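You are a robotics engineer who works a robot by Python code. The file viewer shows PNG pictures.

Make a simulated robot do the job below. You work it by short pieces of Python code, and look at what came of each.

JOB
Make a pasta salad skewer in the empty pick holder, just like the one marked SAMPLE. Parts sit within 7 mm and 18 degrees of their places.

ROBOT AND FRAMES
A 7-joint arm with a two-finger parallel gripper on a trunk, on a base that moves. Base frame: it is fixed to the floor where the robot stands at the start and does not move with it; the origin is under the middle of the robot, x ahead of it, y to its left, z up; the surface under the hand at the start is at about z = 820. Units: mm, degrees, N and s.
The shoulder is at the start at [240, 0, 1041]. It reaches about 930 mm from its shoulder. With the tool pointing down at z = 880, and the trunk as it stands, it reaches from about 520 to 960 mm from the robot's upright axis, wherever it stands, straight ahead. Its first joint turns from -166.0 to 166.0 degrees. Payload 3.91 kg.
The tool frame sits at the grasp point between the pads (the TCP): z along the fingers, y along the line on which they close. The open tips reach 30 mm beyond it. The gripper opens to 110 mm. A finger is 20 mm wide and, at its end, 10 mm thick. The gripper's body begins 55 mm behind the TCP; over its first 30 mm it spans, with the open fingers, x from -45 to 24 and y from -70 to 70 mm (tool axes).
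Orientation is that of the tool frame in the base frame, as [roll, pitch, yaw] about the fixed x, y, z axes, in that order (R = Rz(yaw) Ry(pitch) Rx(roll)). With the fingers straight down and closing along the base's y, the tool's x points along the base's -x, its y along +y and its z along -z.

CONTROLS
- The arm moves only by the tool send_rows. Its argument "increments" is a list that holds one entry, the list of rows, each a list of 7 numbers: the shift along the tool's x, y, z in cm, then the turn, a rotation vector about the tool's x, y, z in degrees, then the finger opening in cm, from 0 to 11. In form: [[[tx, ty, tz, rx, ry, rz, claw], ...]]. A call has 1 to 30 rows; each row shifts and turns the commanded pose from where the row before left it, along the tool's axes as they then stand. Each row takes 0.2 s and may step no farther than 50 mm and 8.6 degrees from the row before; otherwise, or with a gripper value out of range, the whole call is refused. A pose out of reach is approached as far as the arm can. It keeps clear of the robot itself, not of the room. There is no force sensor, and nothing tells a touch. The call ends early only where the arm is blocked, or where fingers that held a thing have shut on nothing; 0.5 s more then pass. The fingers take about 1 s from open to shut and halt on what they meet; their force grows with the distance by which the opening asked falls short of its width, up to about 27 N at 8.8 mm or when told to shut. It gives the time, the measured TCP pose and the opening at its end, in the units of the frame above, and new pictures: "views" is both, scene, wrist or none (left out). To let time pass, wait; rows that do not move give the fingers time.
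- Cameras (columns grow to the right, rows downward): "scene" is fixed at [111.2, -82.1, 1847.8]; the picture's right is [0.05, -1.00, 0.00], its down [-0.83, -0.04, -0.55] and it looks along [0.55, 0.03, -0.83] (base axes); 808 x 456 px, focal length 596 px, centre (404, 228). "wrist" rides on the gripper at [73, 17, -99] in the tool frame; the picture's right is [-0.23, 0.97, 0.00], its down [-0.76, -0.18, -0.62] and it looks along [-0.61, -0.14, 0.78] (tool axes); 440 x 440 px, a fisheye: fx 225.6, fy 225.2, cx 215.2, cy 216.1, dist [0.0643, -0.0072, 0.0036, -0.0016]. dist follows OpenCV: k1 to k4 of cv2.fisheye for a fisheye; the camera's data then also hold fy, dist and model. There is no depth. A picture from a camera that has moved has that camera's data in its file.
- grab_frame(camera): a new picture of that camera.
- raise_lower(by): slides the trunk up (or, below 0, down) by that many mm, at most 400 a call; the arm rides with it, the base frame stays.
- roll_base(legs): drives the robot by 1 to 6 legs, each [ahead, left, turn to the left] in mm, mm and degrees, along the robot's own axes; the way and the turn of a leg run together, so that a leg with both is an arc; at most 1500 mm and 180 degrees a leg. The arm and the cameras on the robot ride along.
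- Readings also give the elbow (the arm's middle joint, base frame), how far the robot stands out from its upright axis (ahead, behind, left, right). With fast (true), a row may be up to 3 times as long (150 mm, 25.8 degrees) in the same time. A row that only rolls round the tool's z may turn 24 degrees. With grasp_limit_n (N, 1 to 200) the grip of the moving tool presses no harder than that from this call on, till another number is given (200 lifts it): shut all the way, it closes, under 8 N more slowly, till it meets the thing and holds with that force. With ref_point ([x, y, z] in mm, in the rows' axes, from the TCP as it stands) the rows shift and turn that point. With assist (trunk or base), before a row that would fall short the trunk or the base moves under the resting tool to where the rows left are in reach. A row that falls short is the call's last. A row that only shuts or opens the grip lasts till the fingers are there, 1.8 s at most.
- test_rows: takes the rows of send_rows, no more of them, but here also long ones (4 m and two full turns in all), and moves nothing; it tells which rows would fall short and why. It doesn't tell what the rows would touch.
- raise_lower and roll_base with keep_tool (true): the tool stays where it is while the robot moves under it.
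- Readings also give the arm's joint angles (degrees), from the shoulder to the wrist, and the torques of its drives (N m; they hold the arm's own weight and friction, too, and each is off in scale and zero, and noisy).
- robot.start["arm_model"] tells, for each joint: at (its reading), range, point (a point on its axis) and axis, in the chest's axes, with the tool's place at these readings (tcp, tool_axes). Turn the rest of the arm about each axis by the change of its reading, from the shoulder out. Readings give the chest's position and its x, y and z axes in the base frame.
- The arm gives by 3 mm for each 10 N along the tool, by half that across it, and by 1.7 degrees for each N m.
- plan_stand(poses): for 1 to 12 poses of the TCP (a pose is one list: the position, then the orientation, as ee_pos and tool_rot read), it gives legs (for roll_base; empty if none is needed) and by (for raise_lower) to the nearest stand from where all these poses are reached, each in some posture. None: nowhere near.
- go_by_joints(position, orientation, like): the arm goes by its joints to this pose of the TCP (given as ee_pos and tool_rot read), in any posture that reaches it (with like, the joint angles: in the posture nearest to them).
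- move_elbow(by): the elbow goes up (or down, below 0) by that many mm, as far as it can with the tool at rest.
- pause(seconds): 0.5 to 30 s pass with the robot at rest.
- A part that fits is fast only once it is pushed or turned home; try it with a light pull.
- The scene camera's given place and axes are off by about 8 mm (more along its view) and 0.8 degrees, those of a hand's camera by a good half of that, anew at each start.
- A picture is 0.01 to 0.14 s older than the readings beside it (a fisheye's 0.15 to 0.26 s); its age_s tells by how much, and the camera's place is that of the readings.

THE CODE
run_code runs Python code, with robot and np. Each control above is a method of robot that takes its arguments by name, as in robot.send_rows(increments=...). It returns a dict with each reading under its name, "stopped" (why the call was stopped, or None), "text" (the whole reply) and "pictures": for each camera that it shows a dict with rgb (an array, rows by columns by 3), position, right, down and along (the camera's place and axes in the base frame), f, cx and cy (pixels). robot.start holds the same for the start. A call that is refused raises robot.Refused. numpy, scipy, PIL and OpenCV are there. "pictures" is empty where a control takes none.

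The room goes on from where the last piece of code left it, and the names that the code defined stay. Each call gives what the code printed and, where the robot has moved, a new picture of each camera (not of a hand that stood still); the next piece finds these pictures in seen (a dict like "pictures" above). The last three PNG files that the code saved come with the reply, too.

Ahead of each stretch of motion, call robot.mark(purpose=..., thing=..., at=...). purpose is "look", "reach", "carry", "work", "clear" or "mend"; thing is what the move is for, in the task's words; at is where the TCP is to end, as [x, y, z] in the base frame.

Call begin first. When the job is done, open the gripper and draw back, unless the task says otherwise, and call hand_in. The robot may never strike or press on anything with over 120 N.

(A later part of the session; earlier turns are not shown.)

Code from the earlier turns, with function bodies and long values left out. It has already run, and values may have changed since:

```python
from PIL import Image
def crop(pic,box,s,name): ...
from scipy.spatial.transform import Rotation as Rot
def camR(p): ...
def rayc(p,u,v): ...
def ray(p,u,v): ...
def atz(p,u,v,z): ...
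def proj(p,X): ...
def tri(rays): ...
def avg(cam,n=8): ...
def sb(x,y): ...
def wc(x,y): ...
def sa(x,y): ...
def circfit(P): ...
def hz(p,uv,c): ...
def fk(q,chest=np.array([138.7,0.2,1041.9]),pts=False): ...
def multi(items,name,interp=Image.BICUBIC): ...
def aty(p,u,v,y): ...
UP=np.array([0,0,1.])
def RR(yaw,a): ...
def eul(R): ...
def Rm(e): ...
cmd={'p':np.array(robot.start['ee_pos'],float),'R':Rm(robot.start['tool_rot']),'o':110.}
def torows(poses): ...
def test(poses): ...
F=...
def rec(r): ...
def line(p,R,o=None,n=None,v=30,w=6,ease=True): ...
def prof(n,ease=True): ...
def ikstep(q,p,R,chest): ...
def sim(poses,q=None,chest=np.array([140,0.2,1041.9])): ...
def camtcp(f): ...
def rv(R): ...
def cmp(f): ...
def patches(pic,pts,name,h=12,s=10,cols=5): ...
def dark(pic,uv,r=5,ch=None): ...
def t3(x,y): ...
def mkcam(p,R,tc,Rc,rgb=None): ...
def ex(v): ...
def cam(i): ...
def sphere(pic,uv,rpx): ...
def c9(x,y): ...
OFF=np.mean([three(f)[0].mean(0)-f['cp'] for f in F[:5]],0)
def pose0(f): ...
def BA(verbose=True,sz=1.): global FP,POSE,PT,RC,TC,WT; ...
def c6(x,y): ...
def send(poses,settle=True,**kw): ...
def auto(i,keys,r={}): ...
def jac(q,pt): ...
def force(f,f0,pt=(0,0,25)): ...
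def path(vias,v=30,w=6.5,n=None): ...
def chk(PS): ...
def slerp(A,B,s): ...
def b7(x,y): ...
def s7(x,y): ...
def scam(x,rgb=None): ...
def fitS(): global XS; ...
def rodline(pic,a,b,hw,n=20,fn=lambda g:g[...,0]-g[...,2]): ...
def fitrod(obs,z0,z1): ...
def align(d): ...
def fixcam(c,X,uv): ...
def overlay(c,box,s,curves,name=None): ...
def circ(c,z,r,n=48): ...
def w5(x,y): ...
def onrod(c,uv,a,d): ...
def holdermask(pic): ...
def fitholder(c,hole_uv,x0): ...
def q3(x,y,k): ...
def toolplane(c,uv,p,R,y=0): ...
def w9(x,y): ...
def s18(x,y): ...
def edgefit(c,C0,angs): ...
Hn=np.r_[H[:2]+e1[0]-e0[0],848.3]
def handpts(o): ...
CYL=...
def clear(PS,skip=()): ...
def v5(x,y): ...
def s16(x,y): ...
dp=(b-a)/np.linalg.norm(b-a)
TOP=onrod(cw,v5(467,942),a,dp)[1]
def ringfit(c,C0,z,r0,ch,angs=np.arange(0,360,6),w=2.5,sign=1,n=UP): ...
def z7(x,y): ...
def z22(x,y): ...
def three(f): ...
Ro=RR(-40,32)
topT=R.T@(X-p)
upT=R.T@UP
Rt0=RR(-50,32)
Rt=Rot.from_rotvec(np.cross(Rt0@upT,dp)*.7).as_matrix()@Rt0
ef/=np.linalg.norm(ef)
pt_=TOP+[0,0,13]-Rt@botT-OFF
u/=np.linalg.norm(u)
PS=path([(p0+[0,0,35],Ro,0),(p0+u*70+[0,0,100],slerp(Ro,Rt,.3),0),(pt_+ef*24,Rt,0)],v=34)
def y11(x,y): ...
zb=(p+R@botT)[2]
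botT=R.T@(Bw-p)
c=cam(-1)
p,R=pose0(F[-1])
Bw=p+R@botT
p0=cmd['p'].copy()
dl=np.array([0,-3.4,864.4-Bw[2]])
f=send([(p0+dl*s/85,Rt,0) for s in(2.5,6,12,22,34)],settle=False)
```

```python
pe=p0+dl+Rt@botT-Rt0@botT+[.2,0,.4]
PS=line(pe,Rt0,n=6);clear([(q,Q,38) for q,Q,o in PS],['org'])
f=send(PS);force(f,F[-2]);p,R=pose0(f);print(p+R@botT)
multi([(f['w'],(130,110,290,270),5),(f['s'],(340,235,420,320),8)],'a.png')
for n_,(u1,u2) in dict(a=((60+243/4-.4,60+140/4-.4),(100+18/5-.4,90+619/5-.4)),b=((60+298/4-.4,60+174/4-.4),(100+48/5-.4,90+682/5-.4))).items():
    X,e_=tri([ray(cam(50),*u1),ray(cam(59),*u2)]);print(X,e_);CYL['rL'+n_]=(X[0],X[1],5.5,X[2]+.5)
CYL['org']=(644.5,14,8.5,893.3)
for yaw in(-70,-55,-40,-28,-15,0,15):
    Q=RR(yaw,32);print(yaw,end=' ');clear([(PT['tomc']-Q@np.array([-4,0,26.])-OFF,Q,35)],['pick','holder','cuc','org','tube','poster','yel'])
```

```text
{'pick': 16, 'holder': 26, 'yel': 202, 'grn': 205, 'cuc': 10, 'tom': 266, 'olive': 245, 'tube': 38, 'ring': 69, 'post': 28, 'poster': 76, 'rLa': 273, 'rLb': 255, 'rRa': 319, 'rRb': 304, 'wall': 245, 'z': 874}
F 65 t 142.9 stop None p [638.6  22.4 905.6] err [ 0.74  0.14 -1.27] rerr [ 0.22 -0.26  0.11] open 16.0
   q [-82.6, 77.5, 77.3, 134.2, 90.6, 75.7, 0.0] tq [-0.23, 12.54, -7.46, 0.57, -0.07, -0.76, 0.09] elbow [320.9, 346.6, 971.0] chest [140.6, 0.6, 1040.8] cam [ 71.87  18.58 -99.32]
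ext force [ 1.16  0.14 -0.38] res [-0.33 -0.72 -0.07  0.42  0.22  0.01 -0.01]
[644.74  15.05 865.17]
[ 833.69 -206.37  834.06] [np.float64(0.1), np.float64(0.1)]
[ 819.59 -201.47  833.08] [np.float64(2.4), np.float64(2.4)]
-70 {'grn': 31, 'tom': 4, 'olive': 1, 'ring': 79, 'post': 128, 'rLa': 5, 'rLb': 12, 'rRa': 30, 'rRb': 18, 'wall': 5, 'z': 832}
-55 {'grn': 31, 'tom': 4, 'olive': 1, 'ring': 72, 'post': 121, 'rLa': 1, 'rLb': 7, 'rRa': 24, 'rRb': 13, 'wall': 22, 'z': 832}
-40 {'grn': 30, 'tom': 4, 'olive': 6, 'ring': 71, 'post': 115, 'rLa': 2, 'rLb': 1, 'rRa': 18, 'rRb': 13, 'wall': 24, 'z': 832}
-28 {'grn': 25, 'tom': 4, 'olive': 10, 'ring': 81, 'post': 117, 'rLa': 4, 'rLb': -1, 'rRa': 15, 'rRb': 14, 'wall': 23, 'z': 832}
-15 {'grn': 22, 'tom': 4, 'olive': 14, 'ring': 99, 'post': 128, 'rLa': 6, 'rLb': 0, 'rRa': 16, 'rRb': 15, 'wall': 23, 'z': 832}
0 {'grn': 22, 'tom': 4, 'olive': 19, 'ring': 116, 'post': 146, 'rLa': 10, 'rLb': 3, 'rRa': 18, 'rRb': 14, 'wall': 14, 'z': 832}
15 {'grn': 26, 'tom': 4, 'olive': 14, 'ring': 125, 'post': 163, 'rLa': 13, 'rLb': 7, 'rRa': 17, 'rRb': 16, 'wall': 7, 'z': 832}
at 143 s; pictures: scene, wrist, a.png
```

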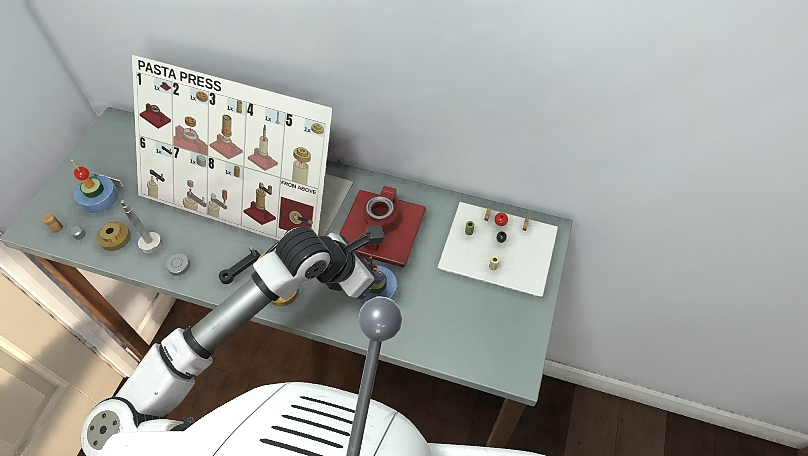

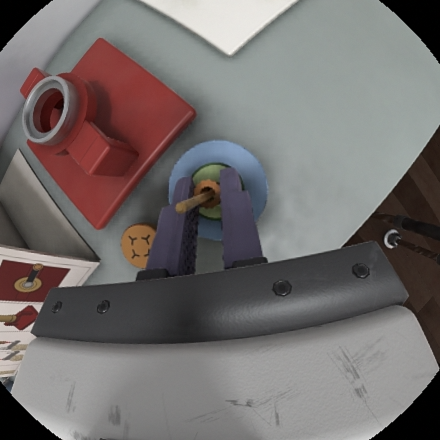

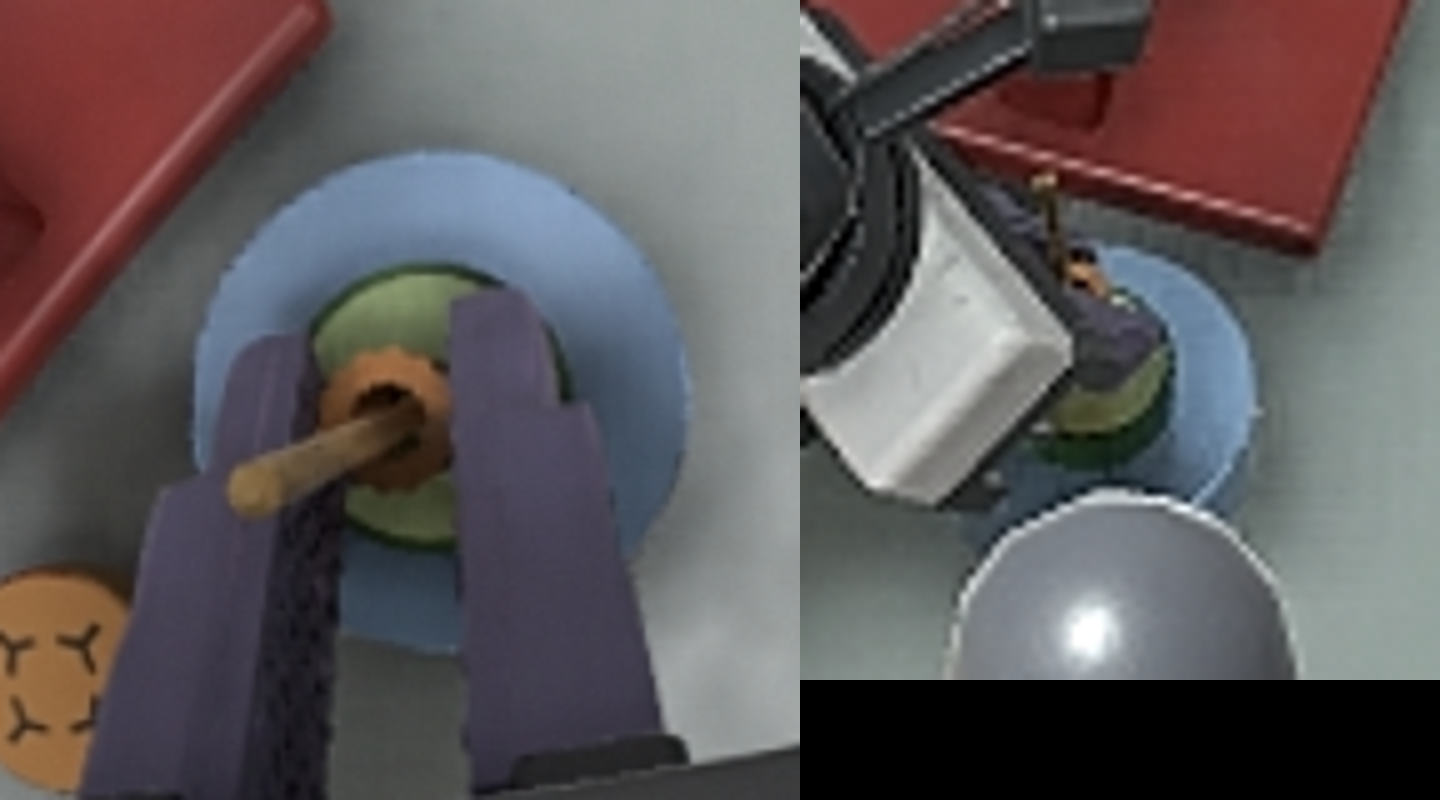

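```python
p0=cmd['p']-[0,.3,.6]
robot.mark(purpose='clear',thing='orange pasta',at=[float(v) for v in p0+[0,0,70]])
f=send([(p0,Rt0,0),(p0,Rt0,35)]+[(p0+[0,0,z],Rt0,35) for z in(6,24,50,70)],settle=False)
multi([(f['w'],(130,110,290,270),5),(f['s'],(340,235,420,320),8)],'a.png')
ex_=np.array([np.cos(np.radians(-15.3)),np.sin(np.radians(-15.3)),0]);ey_=np.cross(UP,ex_)
def boxpts(C,L,W,z0,z1):
    P=[]
    for z in(z0,z1):
        for s in np.linspace(-1,1,9):P+=[np.r_[C,z]+ex_*s*L/2+ey_*W/2*t for t in(-1,1)]
    return np.array(P)
def showrest(C,L,W,z1):
    ims=[]
    for i in(6,51,52,61):
        c=cam(i);u=proj(c,np.r_[C,833]).astype(int);ims.append(np.array(overlay(c,(u[0]-22,u[1]-22,u[0]+22,u[1]+22),12,[boxpts(C,L,W,826.7,z1)])))
    Image.fromarray(np.vstack([np.hstack(ims[:2]),np.hstack(ims[2:])])).save('b.png')
showrest([824,-204],26,7,838)
```

```text
F 66 t 145.0 stop None p [638.2  21.  975.5] err [ 0.34 -0.96 -0.77] rerr [ 0.16 -0.2  -0.04] open 35.2
   q [-79.4, 83.5, 67.4, 131.5, 81.3, 79.3, -2.4] tq [-0.56, 12.74, -7.03, -0.6, 0.07, -0.86, 0.12] elbow [339.0, 347.1, 1011.8] chest [140.6, 0.6, 1040.8] cam [ 72.97  16.92 -98.59]
at 145 s; pictures: scene, wrist, a.png, b.png
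```

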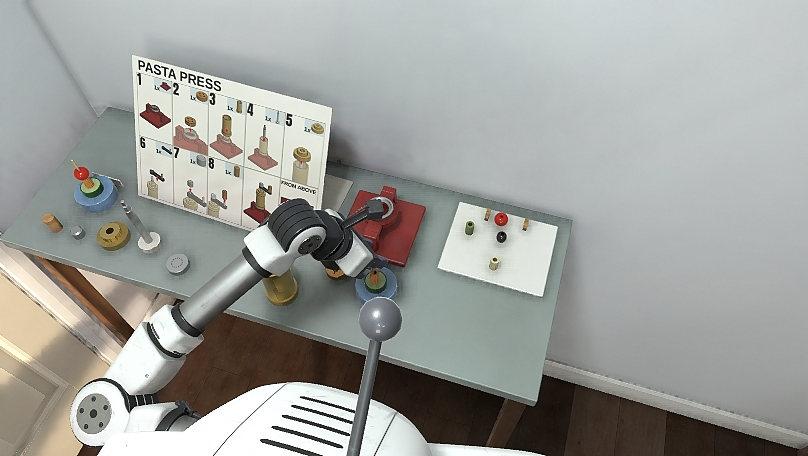

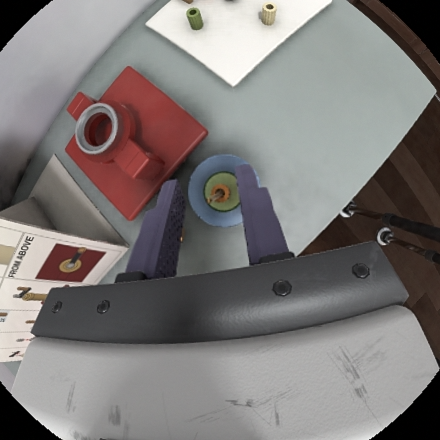

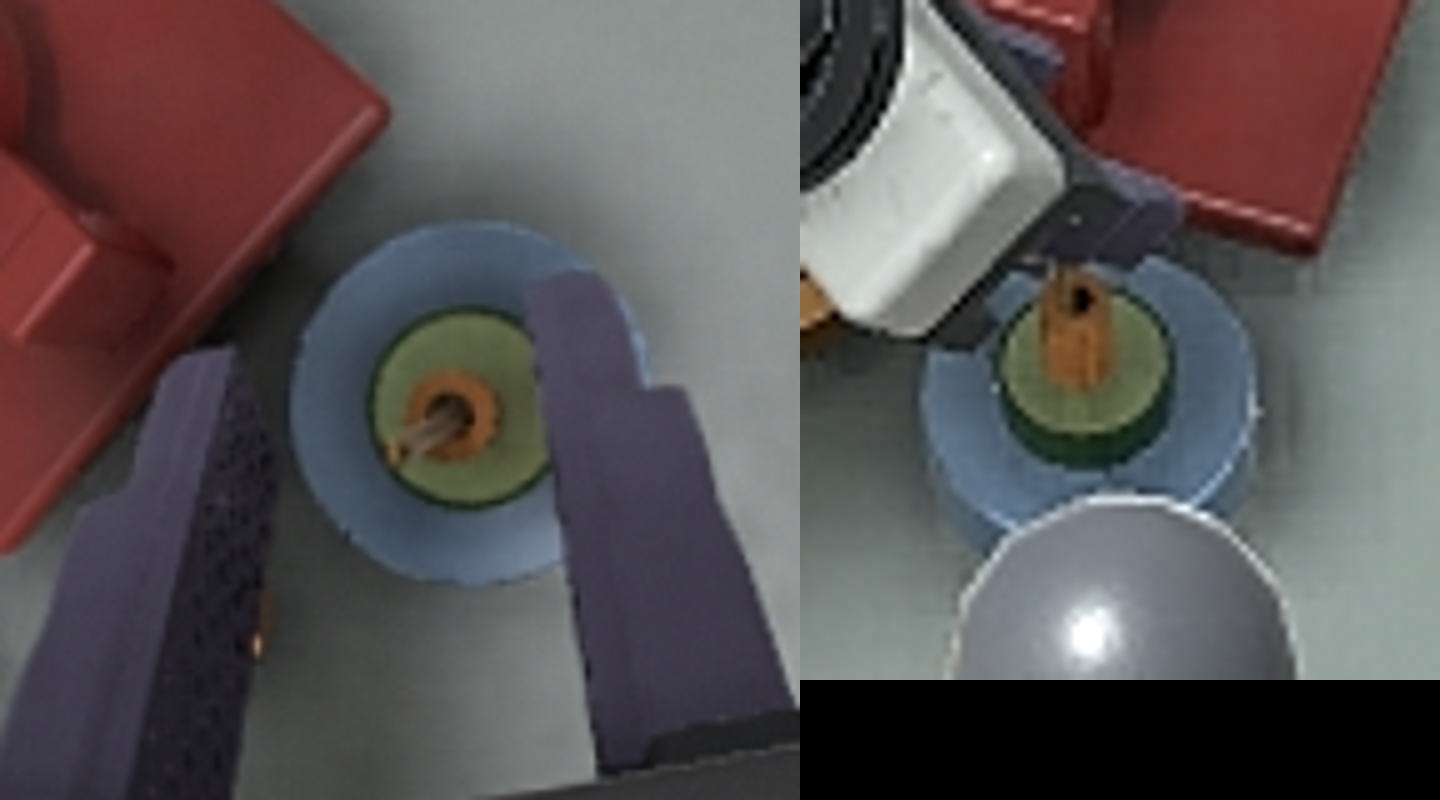

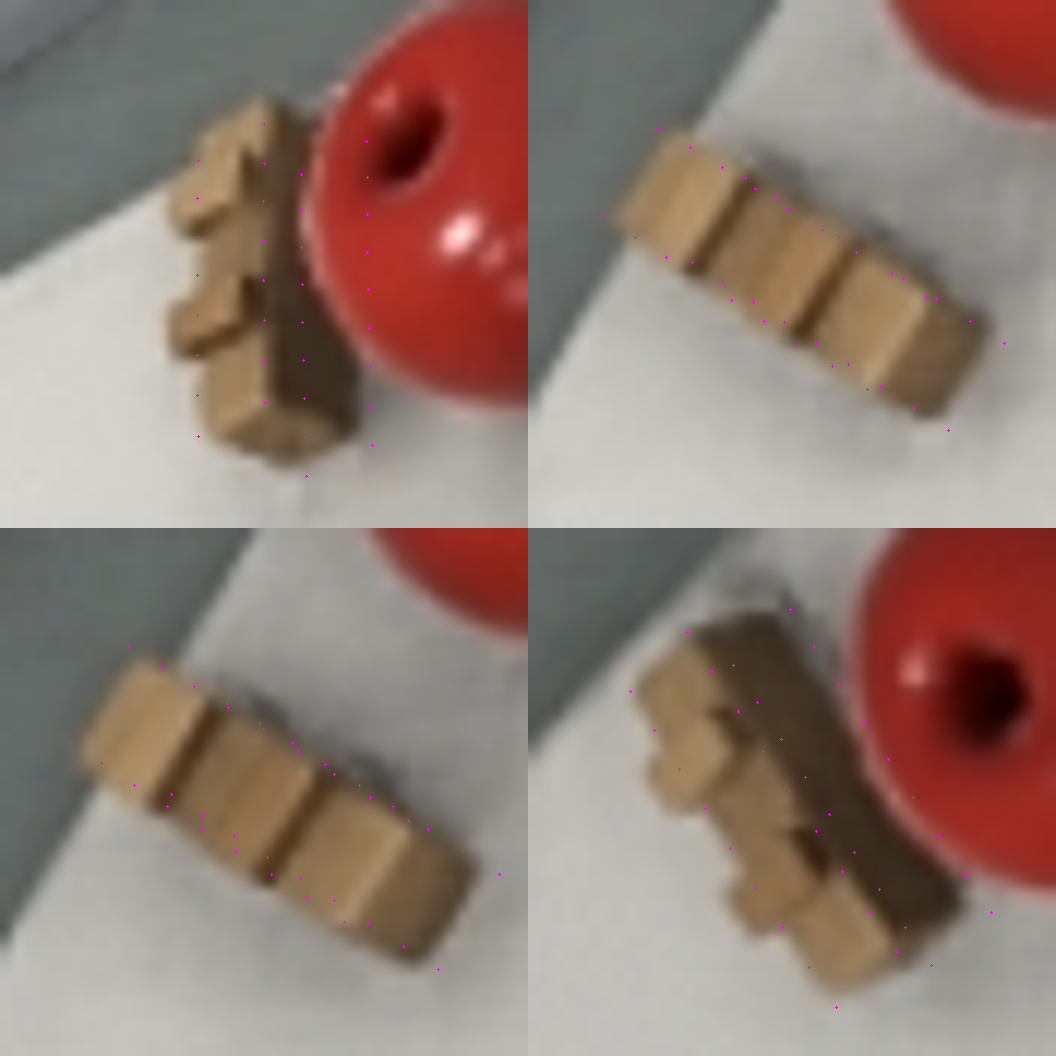

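```python
RC_=np.array([824.3,-203.6,0])
def restd(X):
    L=np.c_[(X-RC_)@ex_,(X-RC_)@ey_,X[:,2]];m=1e9
    for cx,hx,zt in((0,12,836.8),(-5.5,2.5,841.3),(5.5,2.5,841.3)):
        q=np.c_[abs(L[:,0]-cx)-hx,abs(L[:,1])-4,L[:,2]-zt];m=min(m,(np.linalg.norm(np.maximum(q,0),axis=1)+np.minimum(q.max(1),0)).min())
    return m
print(tri([ray(cam(50),60+541/4-.4,60+103/4-.4),ray(cam(3),*t3(321,570))]))
camp=np.array([TC+RC@[a,b,c_] for a in(-14,14) for b in(-14,14) for c_ in(0,-32)])
for GT_ in([-4,0,26.],[-5.5,0,26.5]):
  for yaw in(-75,-65,-15,0,8,15,22):
    Q=RR(yaw,32);q=PT['tomc']-Q@np.array(GT_);X=q+handpts(34)@Q.T
    print(yaw,'rest',round(restd(X),1),'camwall',((np.array([825,-381])-(q+camp@Q.T)[:,:2])@[.968,-.25]).min().round(),end=' ');clear([(q-OFF,Q,34)],['pick','holder','cuc','org','tube','poster','yel','rLa','rLb','ring','post'])
print(atz(cam(3),*t3(0,497),821),atz(cam(3),*t3(300,333),821))
```

```text
(array([ 765.54, -229.28,  840.44]), [np.float64(0.1), np.float64(0.1)])
-75 rest 5.1 camwall 53.0 {'grn': 31, 'tom': 3, 'olive': 2, 'rRa': 31, 'rRb': 20, 'wall': 0, 'z': 832}
-65 rest 2.0 camwall 50.0 {'grn': 31, 'tom': 3, 'olive': 1, 'rRa': 28, 'rRb': 16, 'wall': 10, 'z': 832}
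-15 rest -1.3 camwall 33.0 {'grn': 22, 'tom': 3, 'olive': 14, 'rRa': 17, 'rRb': 15, 'wall': 23, 'z': 832}
0 rest -1.2 camwall 29.0 {'grn': 23, 'tom': 3, 'olive': 19, 'rRa': 19, 'rRb': 15, 'wall': 14, 'z': 832}
8 rest 0.3 camwall 25.0 {'grn': 25, 'tom': 3, 'olive': 16, 'rRa': 19, 'rRb': 15, 'wall': 10, 'z': 832}
15 rest 1.1 camwall 21.0 {'grn': 26, 'tom': 3, 'olive': 14, 'rRa': 18, 'rRb': 16, 'wall': 7, 'z': 832}
22 rest 2.2 camwall 18.0 {'grn': 28, 'tom': 3, 'olive': 12, 'rRa': 18, 'rRb': 18, 'wall': 4, 'z': 832}
-75 rest 6.7 camwall 52.0 {'grn': 32, 'tom': 3, 'olive': 3, 'rRa': 30, 'rRb': 20, 'wall': 0, 'z': 834}
-65 rest 3.4 camwall 49.0 {'grn': 32, 'tom': 3, 'olive': 2, 'rRa': 27, 'rRb': 16, 'wall': 10, 'z': 834}
-15 rest -1.3 camwall 32.0 {'grn': 23, 'tom': 3, 'olive': 16, 'rRa': 17, 'rRb': 15, 'wall': 22, 'z': 834}
0 rest -0.6 camwall 28.0 {'grn': 23, 'tom': 3, 'olive': 20, 'rRa': 19, 'rRb': 15, 'wall': 13, 'z': 834}
8 rest 0.6 camwall 24.0 {'grn': 25, 'tom': 3, 'olive': 17, 'rRa': 19, 'rRb': 16, 'wall': 9, 'z': 834}
15 rest 1.7 camwall 20.0 {'grn': 26, 'tom': 3, 'olive': 15, 'rRa': 18, 'rRb': 18, 'wall': 6, 'z': 834}
22 rest 2.9 camwall 17.0 {'grn': 28, 'tom': 3, 'olive': 13, 'rRa': 18, 'rRb': 20, 'wall': 4, 'z': 834}
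[913.62 -49.36 821.  ] [ 863.82 -242.59  821.  ]
at 145 s; pictures: none, as the robot has not moved
```

```python
GTt=np.array([-5,0,26.5])
def body(o):
    X=handpts(o);return np.r_[X[X[:,0]<54],camp]
for roll in(0,4,8):
  for yaw in(10,20,30,40):
    e_=np.array([np.cos(np.radians(yaw)),np.sin(np.radians(yaw)),0]);Q=ex(-roll*e_)@RR(yaw,32.5);q=PT['tomc']-Q@GTt;X=q+body(33)@Q.T
    print(roll,yaw,'cam',(Q@(TC-GTt))[:2].round(),'rest',round(restd(X),1),'wall',((np.array([825,-381])-X[:,:2])@[.963,-.27]).min().round(),end=' ');clear([(q-OFF,Q,33)],['pick','holder','cuc','org','tube','poster','rLa','rLb','ring','post'])
c=cam(61);print(dark(c,(105.5,224.5),7,ch=0))
R_=[]
for i in(6,50,52,59,61):
    c=cam(i);u=dark(c,proj(c,PT['tomc']+[0,0,12.8]),7,ch=0);R_.append(ray(c,*u))
print(tri(R_),PT['tomc'])
th=tri(R_)[0];c=cam(61);u=proj(c,PT['tomc']).astype(int);overlay(c,(u[0]-25,u[1]-25,u[0]+25,u[1]+25),16,[circ(th,th[2],3,16)],'a.png')
```

```text
0 10 cam [  3. -19.] rest 0.6 wall 27.0 {'yel': 34, 'grn': 26, 'tom': 3, 'olive': 16, 'rRa': 19, 'rRb': 16, 'wall': 9, 'z': 833}
0 20 cam [  7. -18.] rest 2.5 wall 22.0 {'yel': 32, 'grn': 28, 'tom': 3, 'olive': 13, 'rRa': 19, 'rRb': 19, 'wall': 6, 'z': 833}
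0 30 cam [ 10. -17.] rest 4.4 wall 18.0 {'yel': 31, 'grn': 29, 'tom': 3, 'olive': 10, 'rRa': 18, 'rRb': 22, 'wall': 3, 'z': 833}
0 40 cam [ 13. -15.] rest 7.1 wall 8.0 {'yel': 31, 'grn': 31, 'tom': 3, 'olive': 7, 'rRa': 20, 'rRb': 25, 'wall': 2, 'z': 833}
4 10 cam [ 2. -9.] rest -0.3 wall 32.0 {'yel': 32, 'grn': 25, 'tom': 2, 'olive': 16, 'rRa': 19, 'rRb': 17, 'wall': 14, 'z': 831}
4 20 cam [ 3. -9.] rest 1.3 wall 29.0 {'yel': 28, 'grn': 26, 'tom': 2, 'olive': 12, 'rRa': 19, 'rRb': 20, 'wall': 11, 'z': 831}
4 30 cam [ 5. -8.] rest 3.8 wall 23.0 {'yel': 26, 'grn': 27, 'tom': 2, 'olive': 9, 'rRa': 20, 'rRb': 23, 'wall': 10, 'z': 831}
4 40 cam [ 6. -7.] rest 6.9 wall 13.0 {'yel': 26, 'grn': 29, 'tom': 2, 'olive': 6, 'rRa': 22, 'rRb': 26, 'wall': 11, 'z': 831}
8 10 cam [-0.  0.] rest -1.1 wall 32.0 {'yel': 30, 'grn': 23, 'tom': 1, 'olive': 16, 'rRa': 19, 'rRb': 18, 'wall': 18, 'z': 830}
8 20 cam [-0.  0.] rest 0.0 wall 29.0 {'yel': 25, 'grn': 24, 'tom': 1, 'olive': 12, 'rRa': 19, 'rRb': 21, 'wall': 17, 'z': 830}
8 30 cam [-0.  0.] rest 3.6 wall 28.0 {'yel': 21, 'grn': 25, 'tom': 1, 'olive': 9, 'rRa': 21, 'rRb': 24, 'wall': 18, 'z': 830}
8 40 cam [-0.  0.] rest 6.2 wall 18.0 {'yel': 21, 'grn': 27, 'tom': 1, 'olive': 5, 'rRa': 23, 'rRb': 27, 'wall': 16, 'z': 830}
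[104.76 223.83]
(array([ 808.4 , -230.04,  850.41]), [np.float64(0.3), np.float64(0.3), np.float64(0.3), np.float64(0.2), np.float64(0.4)]) [ 808.48 -230.1   839.81]
at 145 s; pictures: a.png
```

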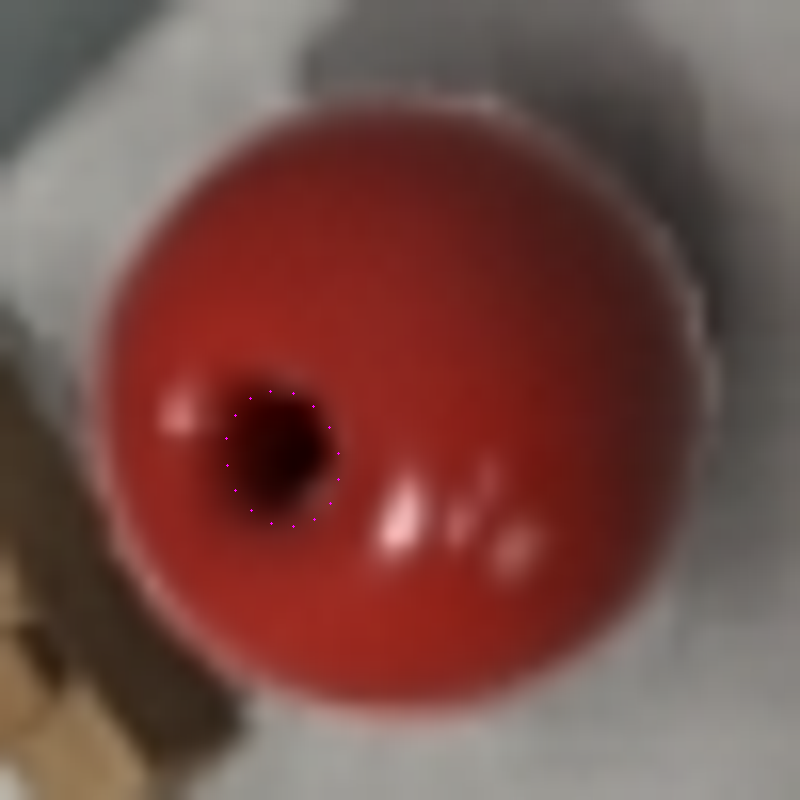

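```python
def RT(yaw,roll=6):
    e_=np.array([np.cos(np.radians(yaw)),np.sin(np.radians(yaw)),0]);return ex(-roll*e_)@RR(yaw,32.5),ex(-roll*e_)@UP
Rm_,ua=RT(33);off=np.array([-.4,-.8,-2.1]);pm=PT['tomc']+[0,0,.5]-Rm_@GTt-off
CYL['olive']=(765.5,-229.3,11,854)
p0=cmd['p'].copy();u=(pm-p0)*[1,1,0];L=np.linalg.norm(u);u/=L
PS=path([(p0+u*25+[0,0,24],slerp(Rt0,Rm_,.03),35),(p0+u*90+[0,0,22],slerp(Rt0,Rm_,.3),35),(p0+u*(L-55)+[0,0,-35],slerp(Rt0,Rm_,.88),34),(pm+ua*32,Rm_,34)],v=30,w=6)
PS=[(q,Q,35) for q,Q,o in PS]
chk(PS);clear(PS);test(PS+[(pm,Rm_,35)]);sim(PS[3::4]+[(pm,Rm_,35)])
print([round(restd(pm+off+ua*s+handpts(35)@Rm_.T),1) for s in(0,3,6,10)])
```

```text
18 max step 27.13556768048591 6.4796456055772
{'pick': 16, 'holder': 104, 'yel': 56, 'grn': 29, 'org': 60, 'cuc': 88, 'tom': 13, 'olive': 25, 'tube': 93, 'ring': 72, 'post': 77, 'poster': 79, 'rLa': 44, 'rLb': 38, 'rRa': 40, 'rRb': 43, 'wall': 17, 'z': 864}
every row is in reach
[-70.  90.  67. 130.  87.  77. -23.] 0.0 elbow [ 391.  329. 1056.] wrist [ 583.   45. 1173.]
[-58.  98.  73. 128. 100.  79. -60.] 0.0 elbow [ 459.  282. 1100.] wrist [ 596.  -46. 1165.]
[-40. 101.  81. 119. 109.  87. -90.] 0.0 elbow [ 531.  201. 1117.] wrist [ 628. -146. 1139.]
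[ -22.   99.   90.  102.  114.   94. -110.] 0.0 elbow [ 583.  102. 1097.] wrist [ 679. -247. 1093.]
[ -16.   95.   94.   96.  118.   93. -114.] 0.0 elbow [ 594.   68. 1068.] wrist [ 697. -277. 1039.]
[np.float64(4.6), np.float64(6.3), np.float64(8.7), np.float64(12.1)]
at 145 s; pictures: scene, wrist
```

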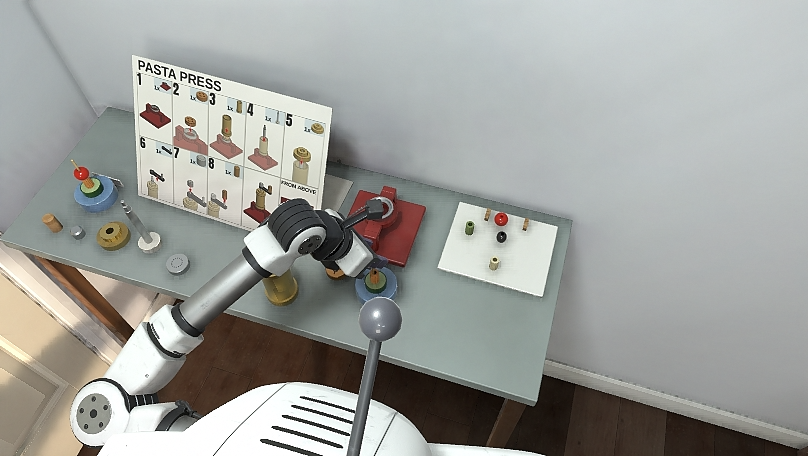

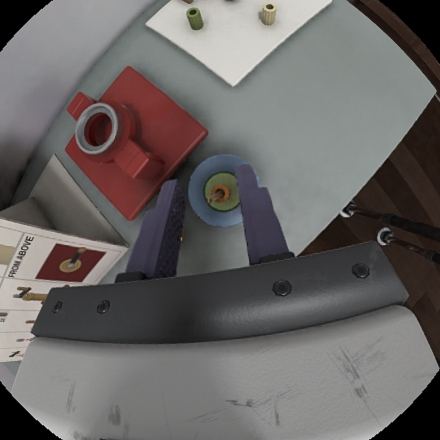

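```python
robot.mark(purpose='reach',thing='cherry tomato',at=[float(v) for v in pm])
f=send(PS);cmp(f)
c=cam(-1);p,R=pose0(f);s=sphere(c,proj(c,PT['tomc']),18);X=atz(c,*s[:2],839.8);print(s,X,p-cmd['p'])
fp=np.array([[a,y,31] for a in(-10,-5,0,5,10) for y in(-27.5,-17.5,17.5,27.5)])
overlay(c,(100,90,320,280),5,[circ(X,839.8,13.6,24),X+(fp-GTt)@Rm_.T],'a.png')
```

```text
F 67 t 149.5 stop None p [ 797.1 -231.4  897. ] err [-0.13 -1.64 -2.13] rerr [ 0.01  0.13 -0.05] open 35.2
   q [-16.9, 98.3, 93.2, 96.3, 114.2, 93.4, -113.7] tq [-0.25, 18.69, -8.76, -0.62, 0.58, -0.07, 0.14] elbow [589.6, 69.7, 1088.9] chest [140.6, 0.6, 1040.8] cam [ 72.85  16.59 -98.43]
ee [-0.13 -1.64 -2.13] [ 0.01  0.13 -0.05] cam [ 0.01 -0.96 -2.75] [ 0.15  0.05 -0.01] fk [-0.27 -1.46 -0.86] [ 0.07  0.08 -0.09]
[215.79 193.36  17.36] [ 808.15 -230.07  839.8 ] [-0.19 -1.09 -2.2 ]
at 150 s; pictures: scene, wrist, a.png
```

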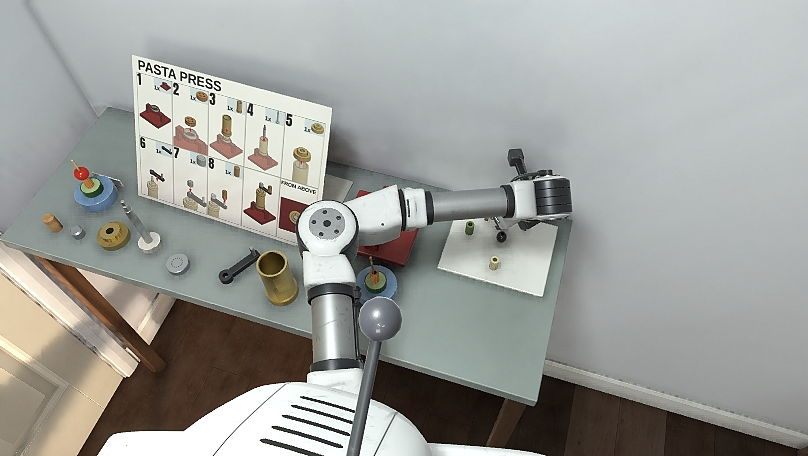

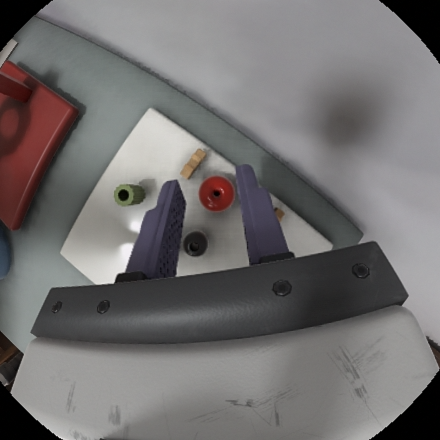

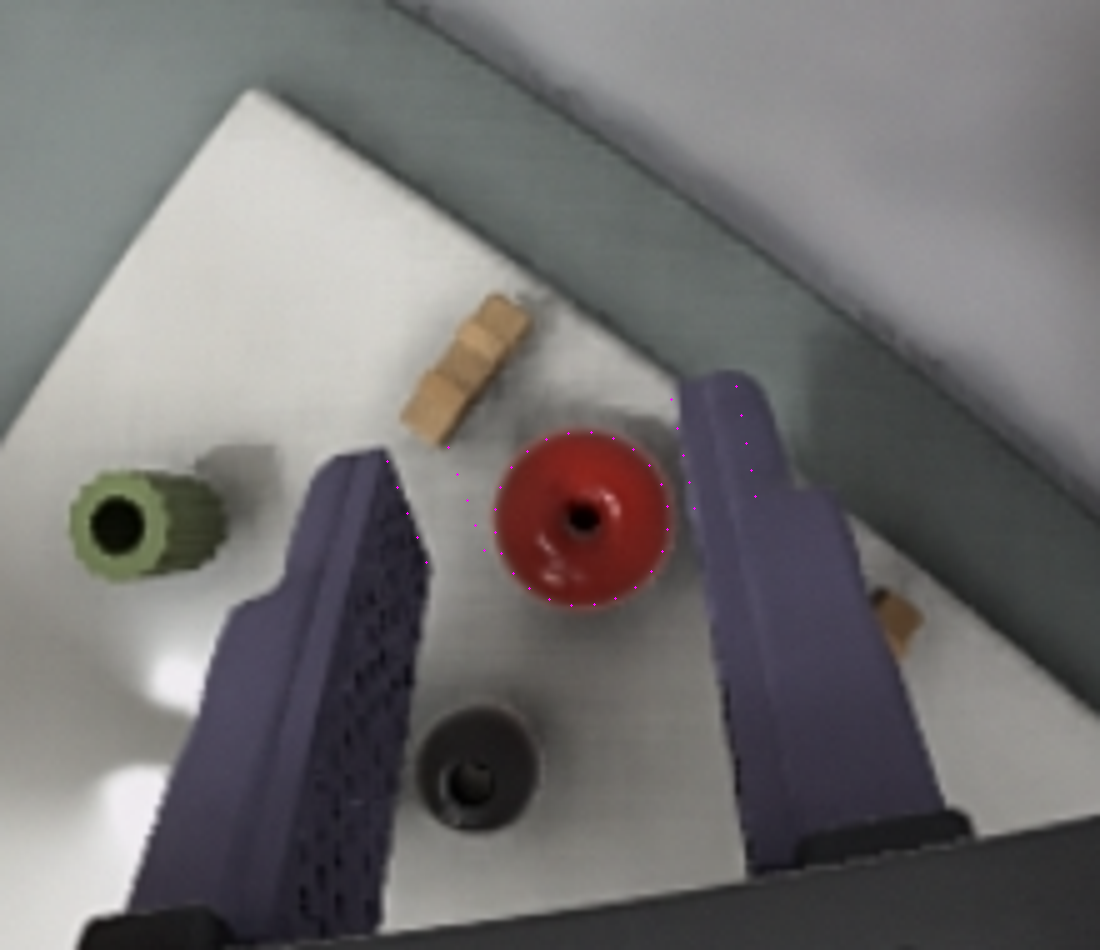

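```python
off=p-cmd['p'];pm=X+[0,0,.3]-Rm_@GTt-off
f=send([(pm+ua*s,Rm_,35) for s in(27,18,9,3,0)]);cmp(f);force(f,F[-2])
c=cam(-1);p,R=pose0(f);s=sphere(c,proj(c,PT['tomc']),21.5);X=atz(c,*s[:2],839.8);print(s,X,R.T@(X-p))
overlay(c,(140,130,280,260),7,[circ(X,839.8,13.6,24)],'a.png')
```

```text
F 68 t 151.5 stop None p [ 797.9 -231.6  864.5] err [-0.61  0.65 -2.7 ] rerr [ 0.01  0.13 -0.05] open 35.2
   q [-16.4, 95.9, 95.9, 96.1, 116.7, 91.5, -115.2] tq [-0.26, 18.53, -8.49, -0.42, 0.56, -0.06, 0.07] elbow [597.8, 68.4, 1074.4] chest [140.6, 0.6, 1040.8] cam [ 72.82  17.66 -99.75]
ee [-0.61  0.65 -2.7 ] [ 0.01  0.13 -0.05] cam [-0.86  0.15 -2.1 ] [0.16 0.19 0.01] fk [-0.68 -0.29 -2.35] [ 0.06  0.14 -0.04]
ext force [ 0.22 -0.03  0.28] res [-0.04  0.02  0.15  0.12  0.06  0.   -0.07]
[212.79 193.54  21.29] [ 808.39 -229.95  839.8 ] [-5.19  1.25 26.9 ]
at 152 s; pictures: scene, wrist, a.png
```

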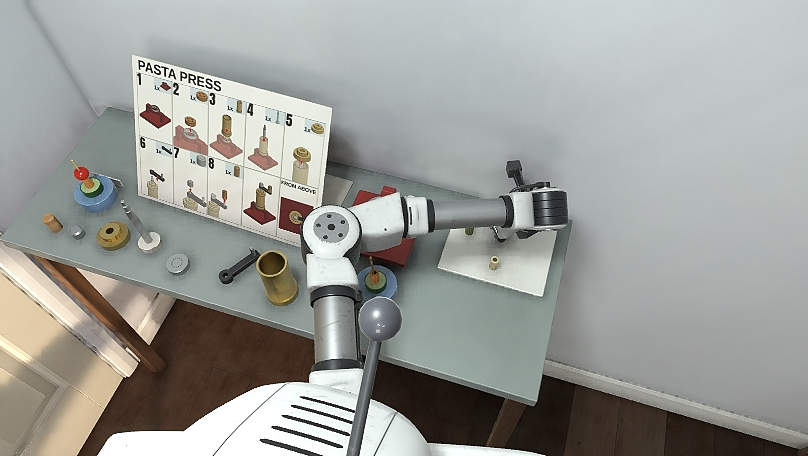

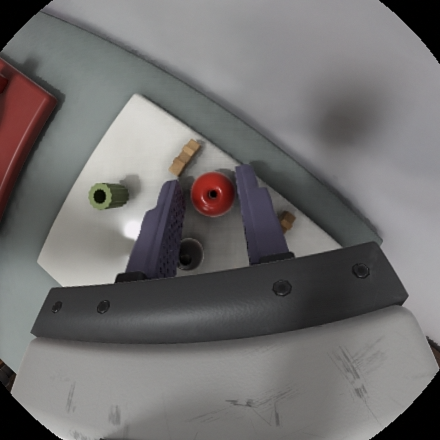

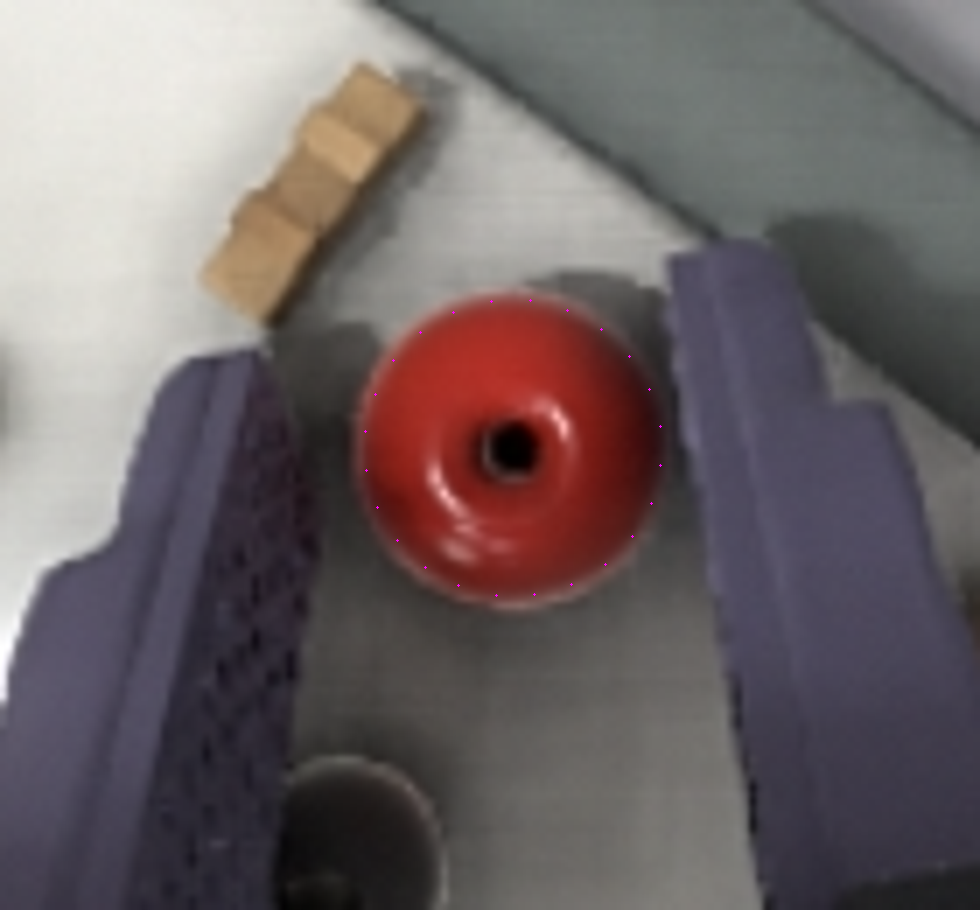

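```python
pm=cmd['p']+Rm_@[0,1.0,0.3]
f=send([(pm,Rm_,35),(pm,Rm_,0)],grasp_limit_n=10);cmp(f);force(f,F[-2])
c=cam(-1);p,R=pose0(f);s=sphere(c,proj(c,PT['tomc']),21.5);X=atz(c,*s[:2],839.8);print(s,X,R.T@(X-p));cT=R.T@(X-p);upT=R.T@UP;IG=len(F)-1
overlay(c,(180,164,240,224),15,[circ(X,839.8,13.6,24),circ(X,851,3,16),circ(X,828,3,16)],'a.png')
```

```text
F 69 t 153.5 stop None p [ 797.7 -234.2  865.5] err [-1.5  -1.18 -1.56] rerr [ 0.01  0.13 -0.05] open 28.0
   q [-16.1, 95.9, 95.9, 95.8, 116.7, 91.5, -115.1] tq [-0.07, 18.42, -8.83, -0.62, 0.54, -0.05, 0.13] elbow [590.8, 67.8, 1071.8] chest [140.6, 0.6, 1040.8] cam [ 74.05  16.98 -97.86]
ee [-1.5  -1.18 -1.56] [ 0.01  0.13 -0.05] cam [-0.27 -0.15 -1.96] [ 0.12  0.15 -0.05] fk [-0.9  -1.46 -1.95] [ 0.09  0.12 -0.12]
ext force [-0.09  0.07 -0.15] res [ 0.17 -0.2  -0.26 -0.18 -0.05  0.02  0.06]
[210.72 194.24  21.27] [ 808.03 -230.55  839.8 ] [-5.42 -0.17 26.92]
at 154 s; pictures: scene, wrist, a.png
```

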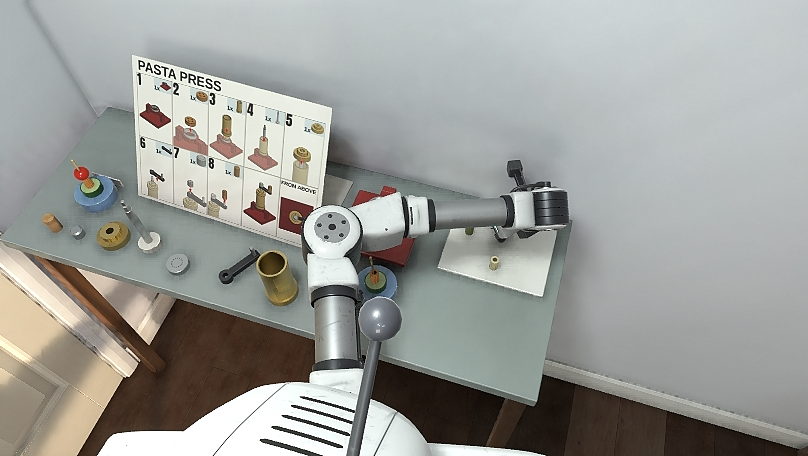

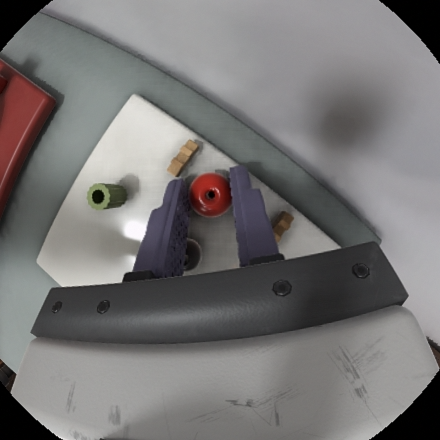

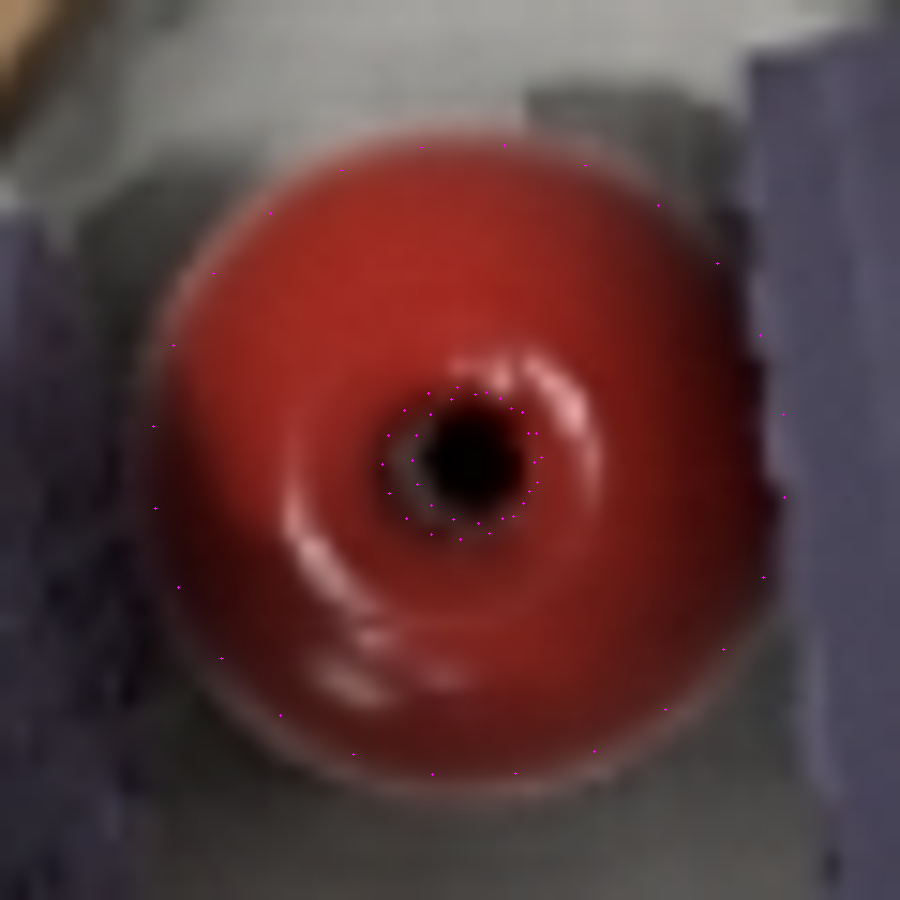

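```python
botT=cT-13.1*upT
Rt0=RT(-42)[0];Rt=Rot.from_rotvec(np.cross(Rt0@upT,dp)).as_matrix()@Rt0
ef=np.array([np.cos(np.radians(-42)),np.sin(np.radians(-42)),0])
pt_=TOP+[0,0,13]-Rt@botT-OFF;p0=cmd['p'].copy();u=(pt_-p0)*[1,1,0];u/=np.linalg.norm(u)
PS=path([(p0+[-1,0,35],Rm_,0),(p0+u*60+[0,0,100],slerp(Rm_,Rt,.2),0),(pt_+ef*27,Rt,0)],v=30,w=6);chk(PS);clear([(q,Q,28) for q,Q,o in PS],['tom']);test(PS+[(pt_,Rt,0),(pt_-[0,0,70],Rt,0)]);clear([(pt_+[0,-2,-67],Rt,48)])
print([(q+Q@botT).round() for q,Q,o in PS[:6]])
robot.mark(purpose='carry',thing='cherry tomato',at=[float(v) for v in pt_+[0,-2,-66]])
f=send(PS);cmp(f)
c=cam(-1);p,R=pose0(f);overlay(c,(170,165,250,255),11,[circ(TOP,TOP[2],2,8),circ(Hn,848,40),circ(p+R@botT,(p+R@botT)[2],3,16)],'a.png');print(proj(c,TOP))
```

```text
17 max step 32.04669431851454 6.184612714531709
{'pick': 31, 'holder': 115, 'yel': 35, 'grn': 33, 'org': 74, 'cuc': 100, 'olive': 13, 'tube': 97, 'ring': 70, 'post': 78, 'poster': 63, 'rLa': 25, 'rLb': 19, 'rRa': 26, 'rRb': 30, 'wall': 14, 'z': 842}
every row is in reach
{'pick': 16, 'holder': 47, 'yel': 206, 'grn': 209, 'org': 17, 'cuc': 32, 'tom': 268, 'olive': 246, 'tube': 37, 'ring': 69, 'post': 36, 'poster': 71, 'rLa': 281, 'rLb': 268, 'rRa': 321, 'rRb': 307, 'wall': 240, 'z': 895}
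[array([ 809., -230.,  839.]), array([ 808., -230.,  860.]), array([ 804., -224.,  885.]), array([ 793., -207.,  909.]), array([ 782., -187.,  926.]), array([ 772., -171.,  932.])]
F 70 t 158.5 stop None p [658.6   9.5 997.3] err [-1.11 -0.94 -1.42] rerr [-0.02 -0.23  0.01] open 28.0
   q [-76.1, 84.6, 65.7, 127.0, 78.7, 77.7, -12.0] tq [0.2, 13.82, -7.64, -0.56, -0.05, -0.84, 0.09] elbow [354.5, 341.7, 1018.7] chest [140.6, 0.6, 1040.8] cam [ 72.4   16.36 -98.07]
ee [-1.11 -0.94 -1.42] [-0.02 -0.23  0.01] cam [-0.41 -0.48 -2.61] [ 0.03 -0.39 -0.02] fk [-0.47 -0.59 -1.12] [-0.   -0.21 -0.  ]
[218.95 229.58]
at 159 s; pictures: scene, wrist, a.png
```

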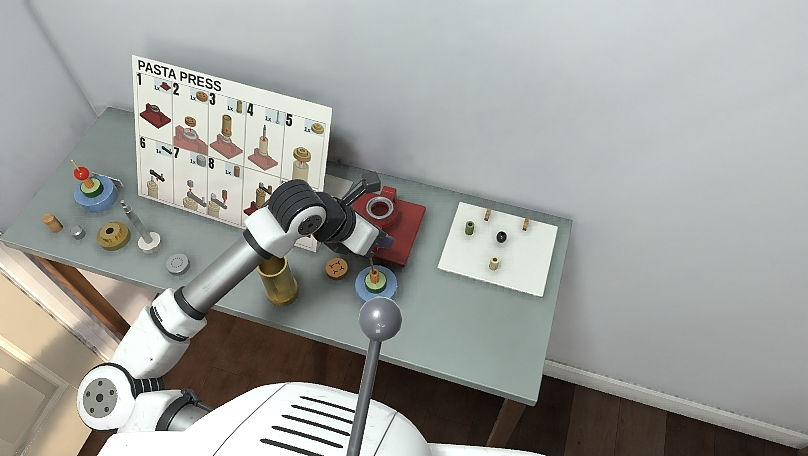

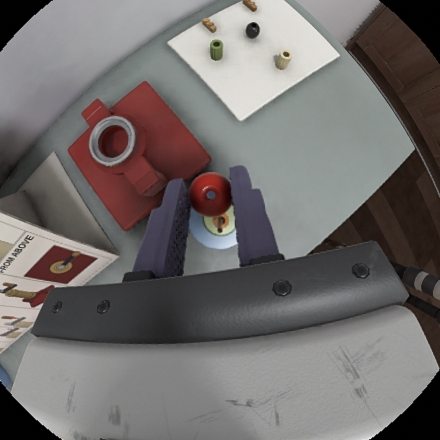

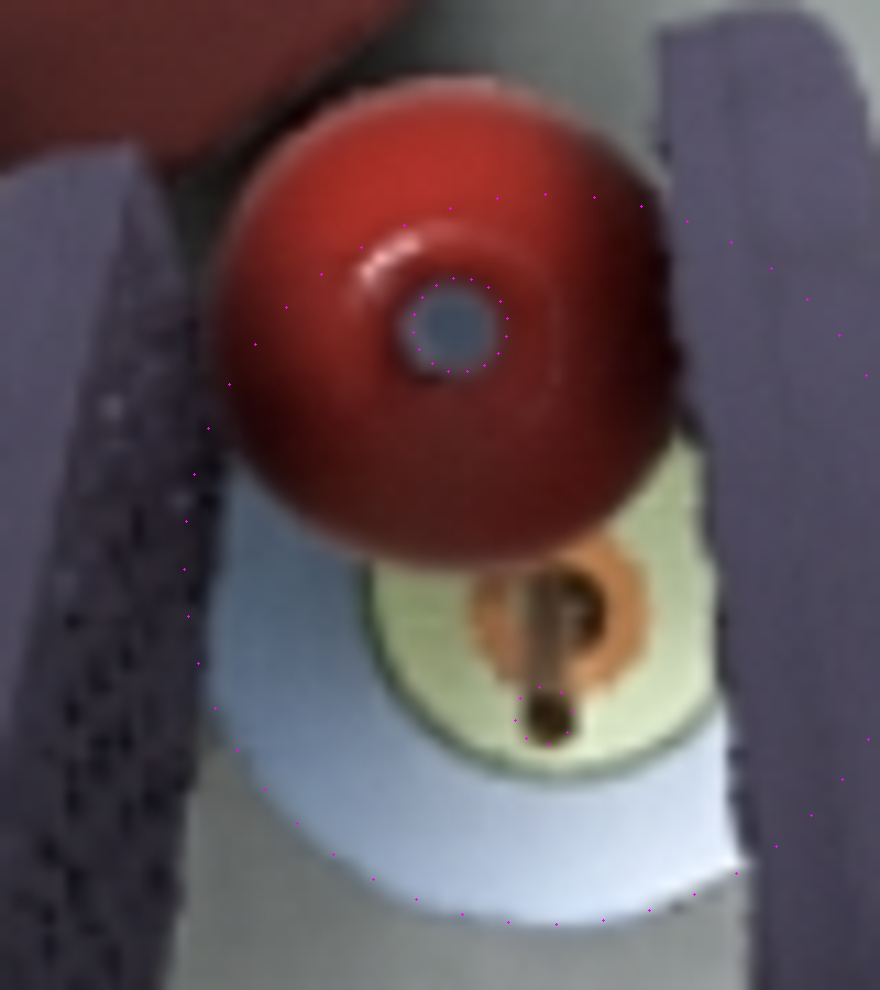

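```python
T1=atz(c,*y11(549,718),945);zb=(p+R@botT)[2];Bw=atz(c,*y11(456,328),zb);botT=R.T@(Bw-p);print(T1,Bw)
dl=np.r_[T1[:2],948]-Bw;p0=cmd['p'].copy()
f=send([(p0+dl*[a,a,b],Rt,0) for a,b in((.2,.05),(.6,.25),(.9,.6),(1,1))]);cmp(f)
c=cam(-1);p,R=pose0(F[-1]);Bw=p+R@botT;print(Bw)
im=overlay(c,(190,174,230,214),22,[circ(Bw,Bw[2],3,16),circ(Bw,946,2,8)],'a.png')
```

```text
[644.17  18.03 945.  ] [665.17   0.28 958.6 ]
F 71 t 161.2 stop None p [637.7  27.5 985.3] err [-1.01 -0.69 -2.82] rerr [-0.04  0.16 -0.05] open 28.0
   q [-80.9, 82.4, 66.0, 130.0, 77.9, 78.5, -9.9] tq [0.0, 13.65, -7.49, -0.82, -0.13, -0.79, 0.11] elbow [330.6, 348.1, 1008.3] chest [140.6, 0.6, 1040.8] cam [ 72.38  15.56 -99.09]
ee [-1.01 -0.69 -2.82] [-0.04  0.16 -0.05] cam [-0.01  0.82 -3.29] [ 0.01 -0.07  0.07] fk [-0.64 -0.14 -1.59] [-0.08  0.09 -0.01]
[643.98  18.5  947.28]
at 161 s; pictures: scene, wrist, a.png
```

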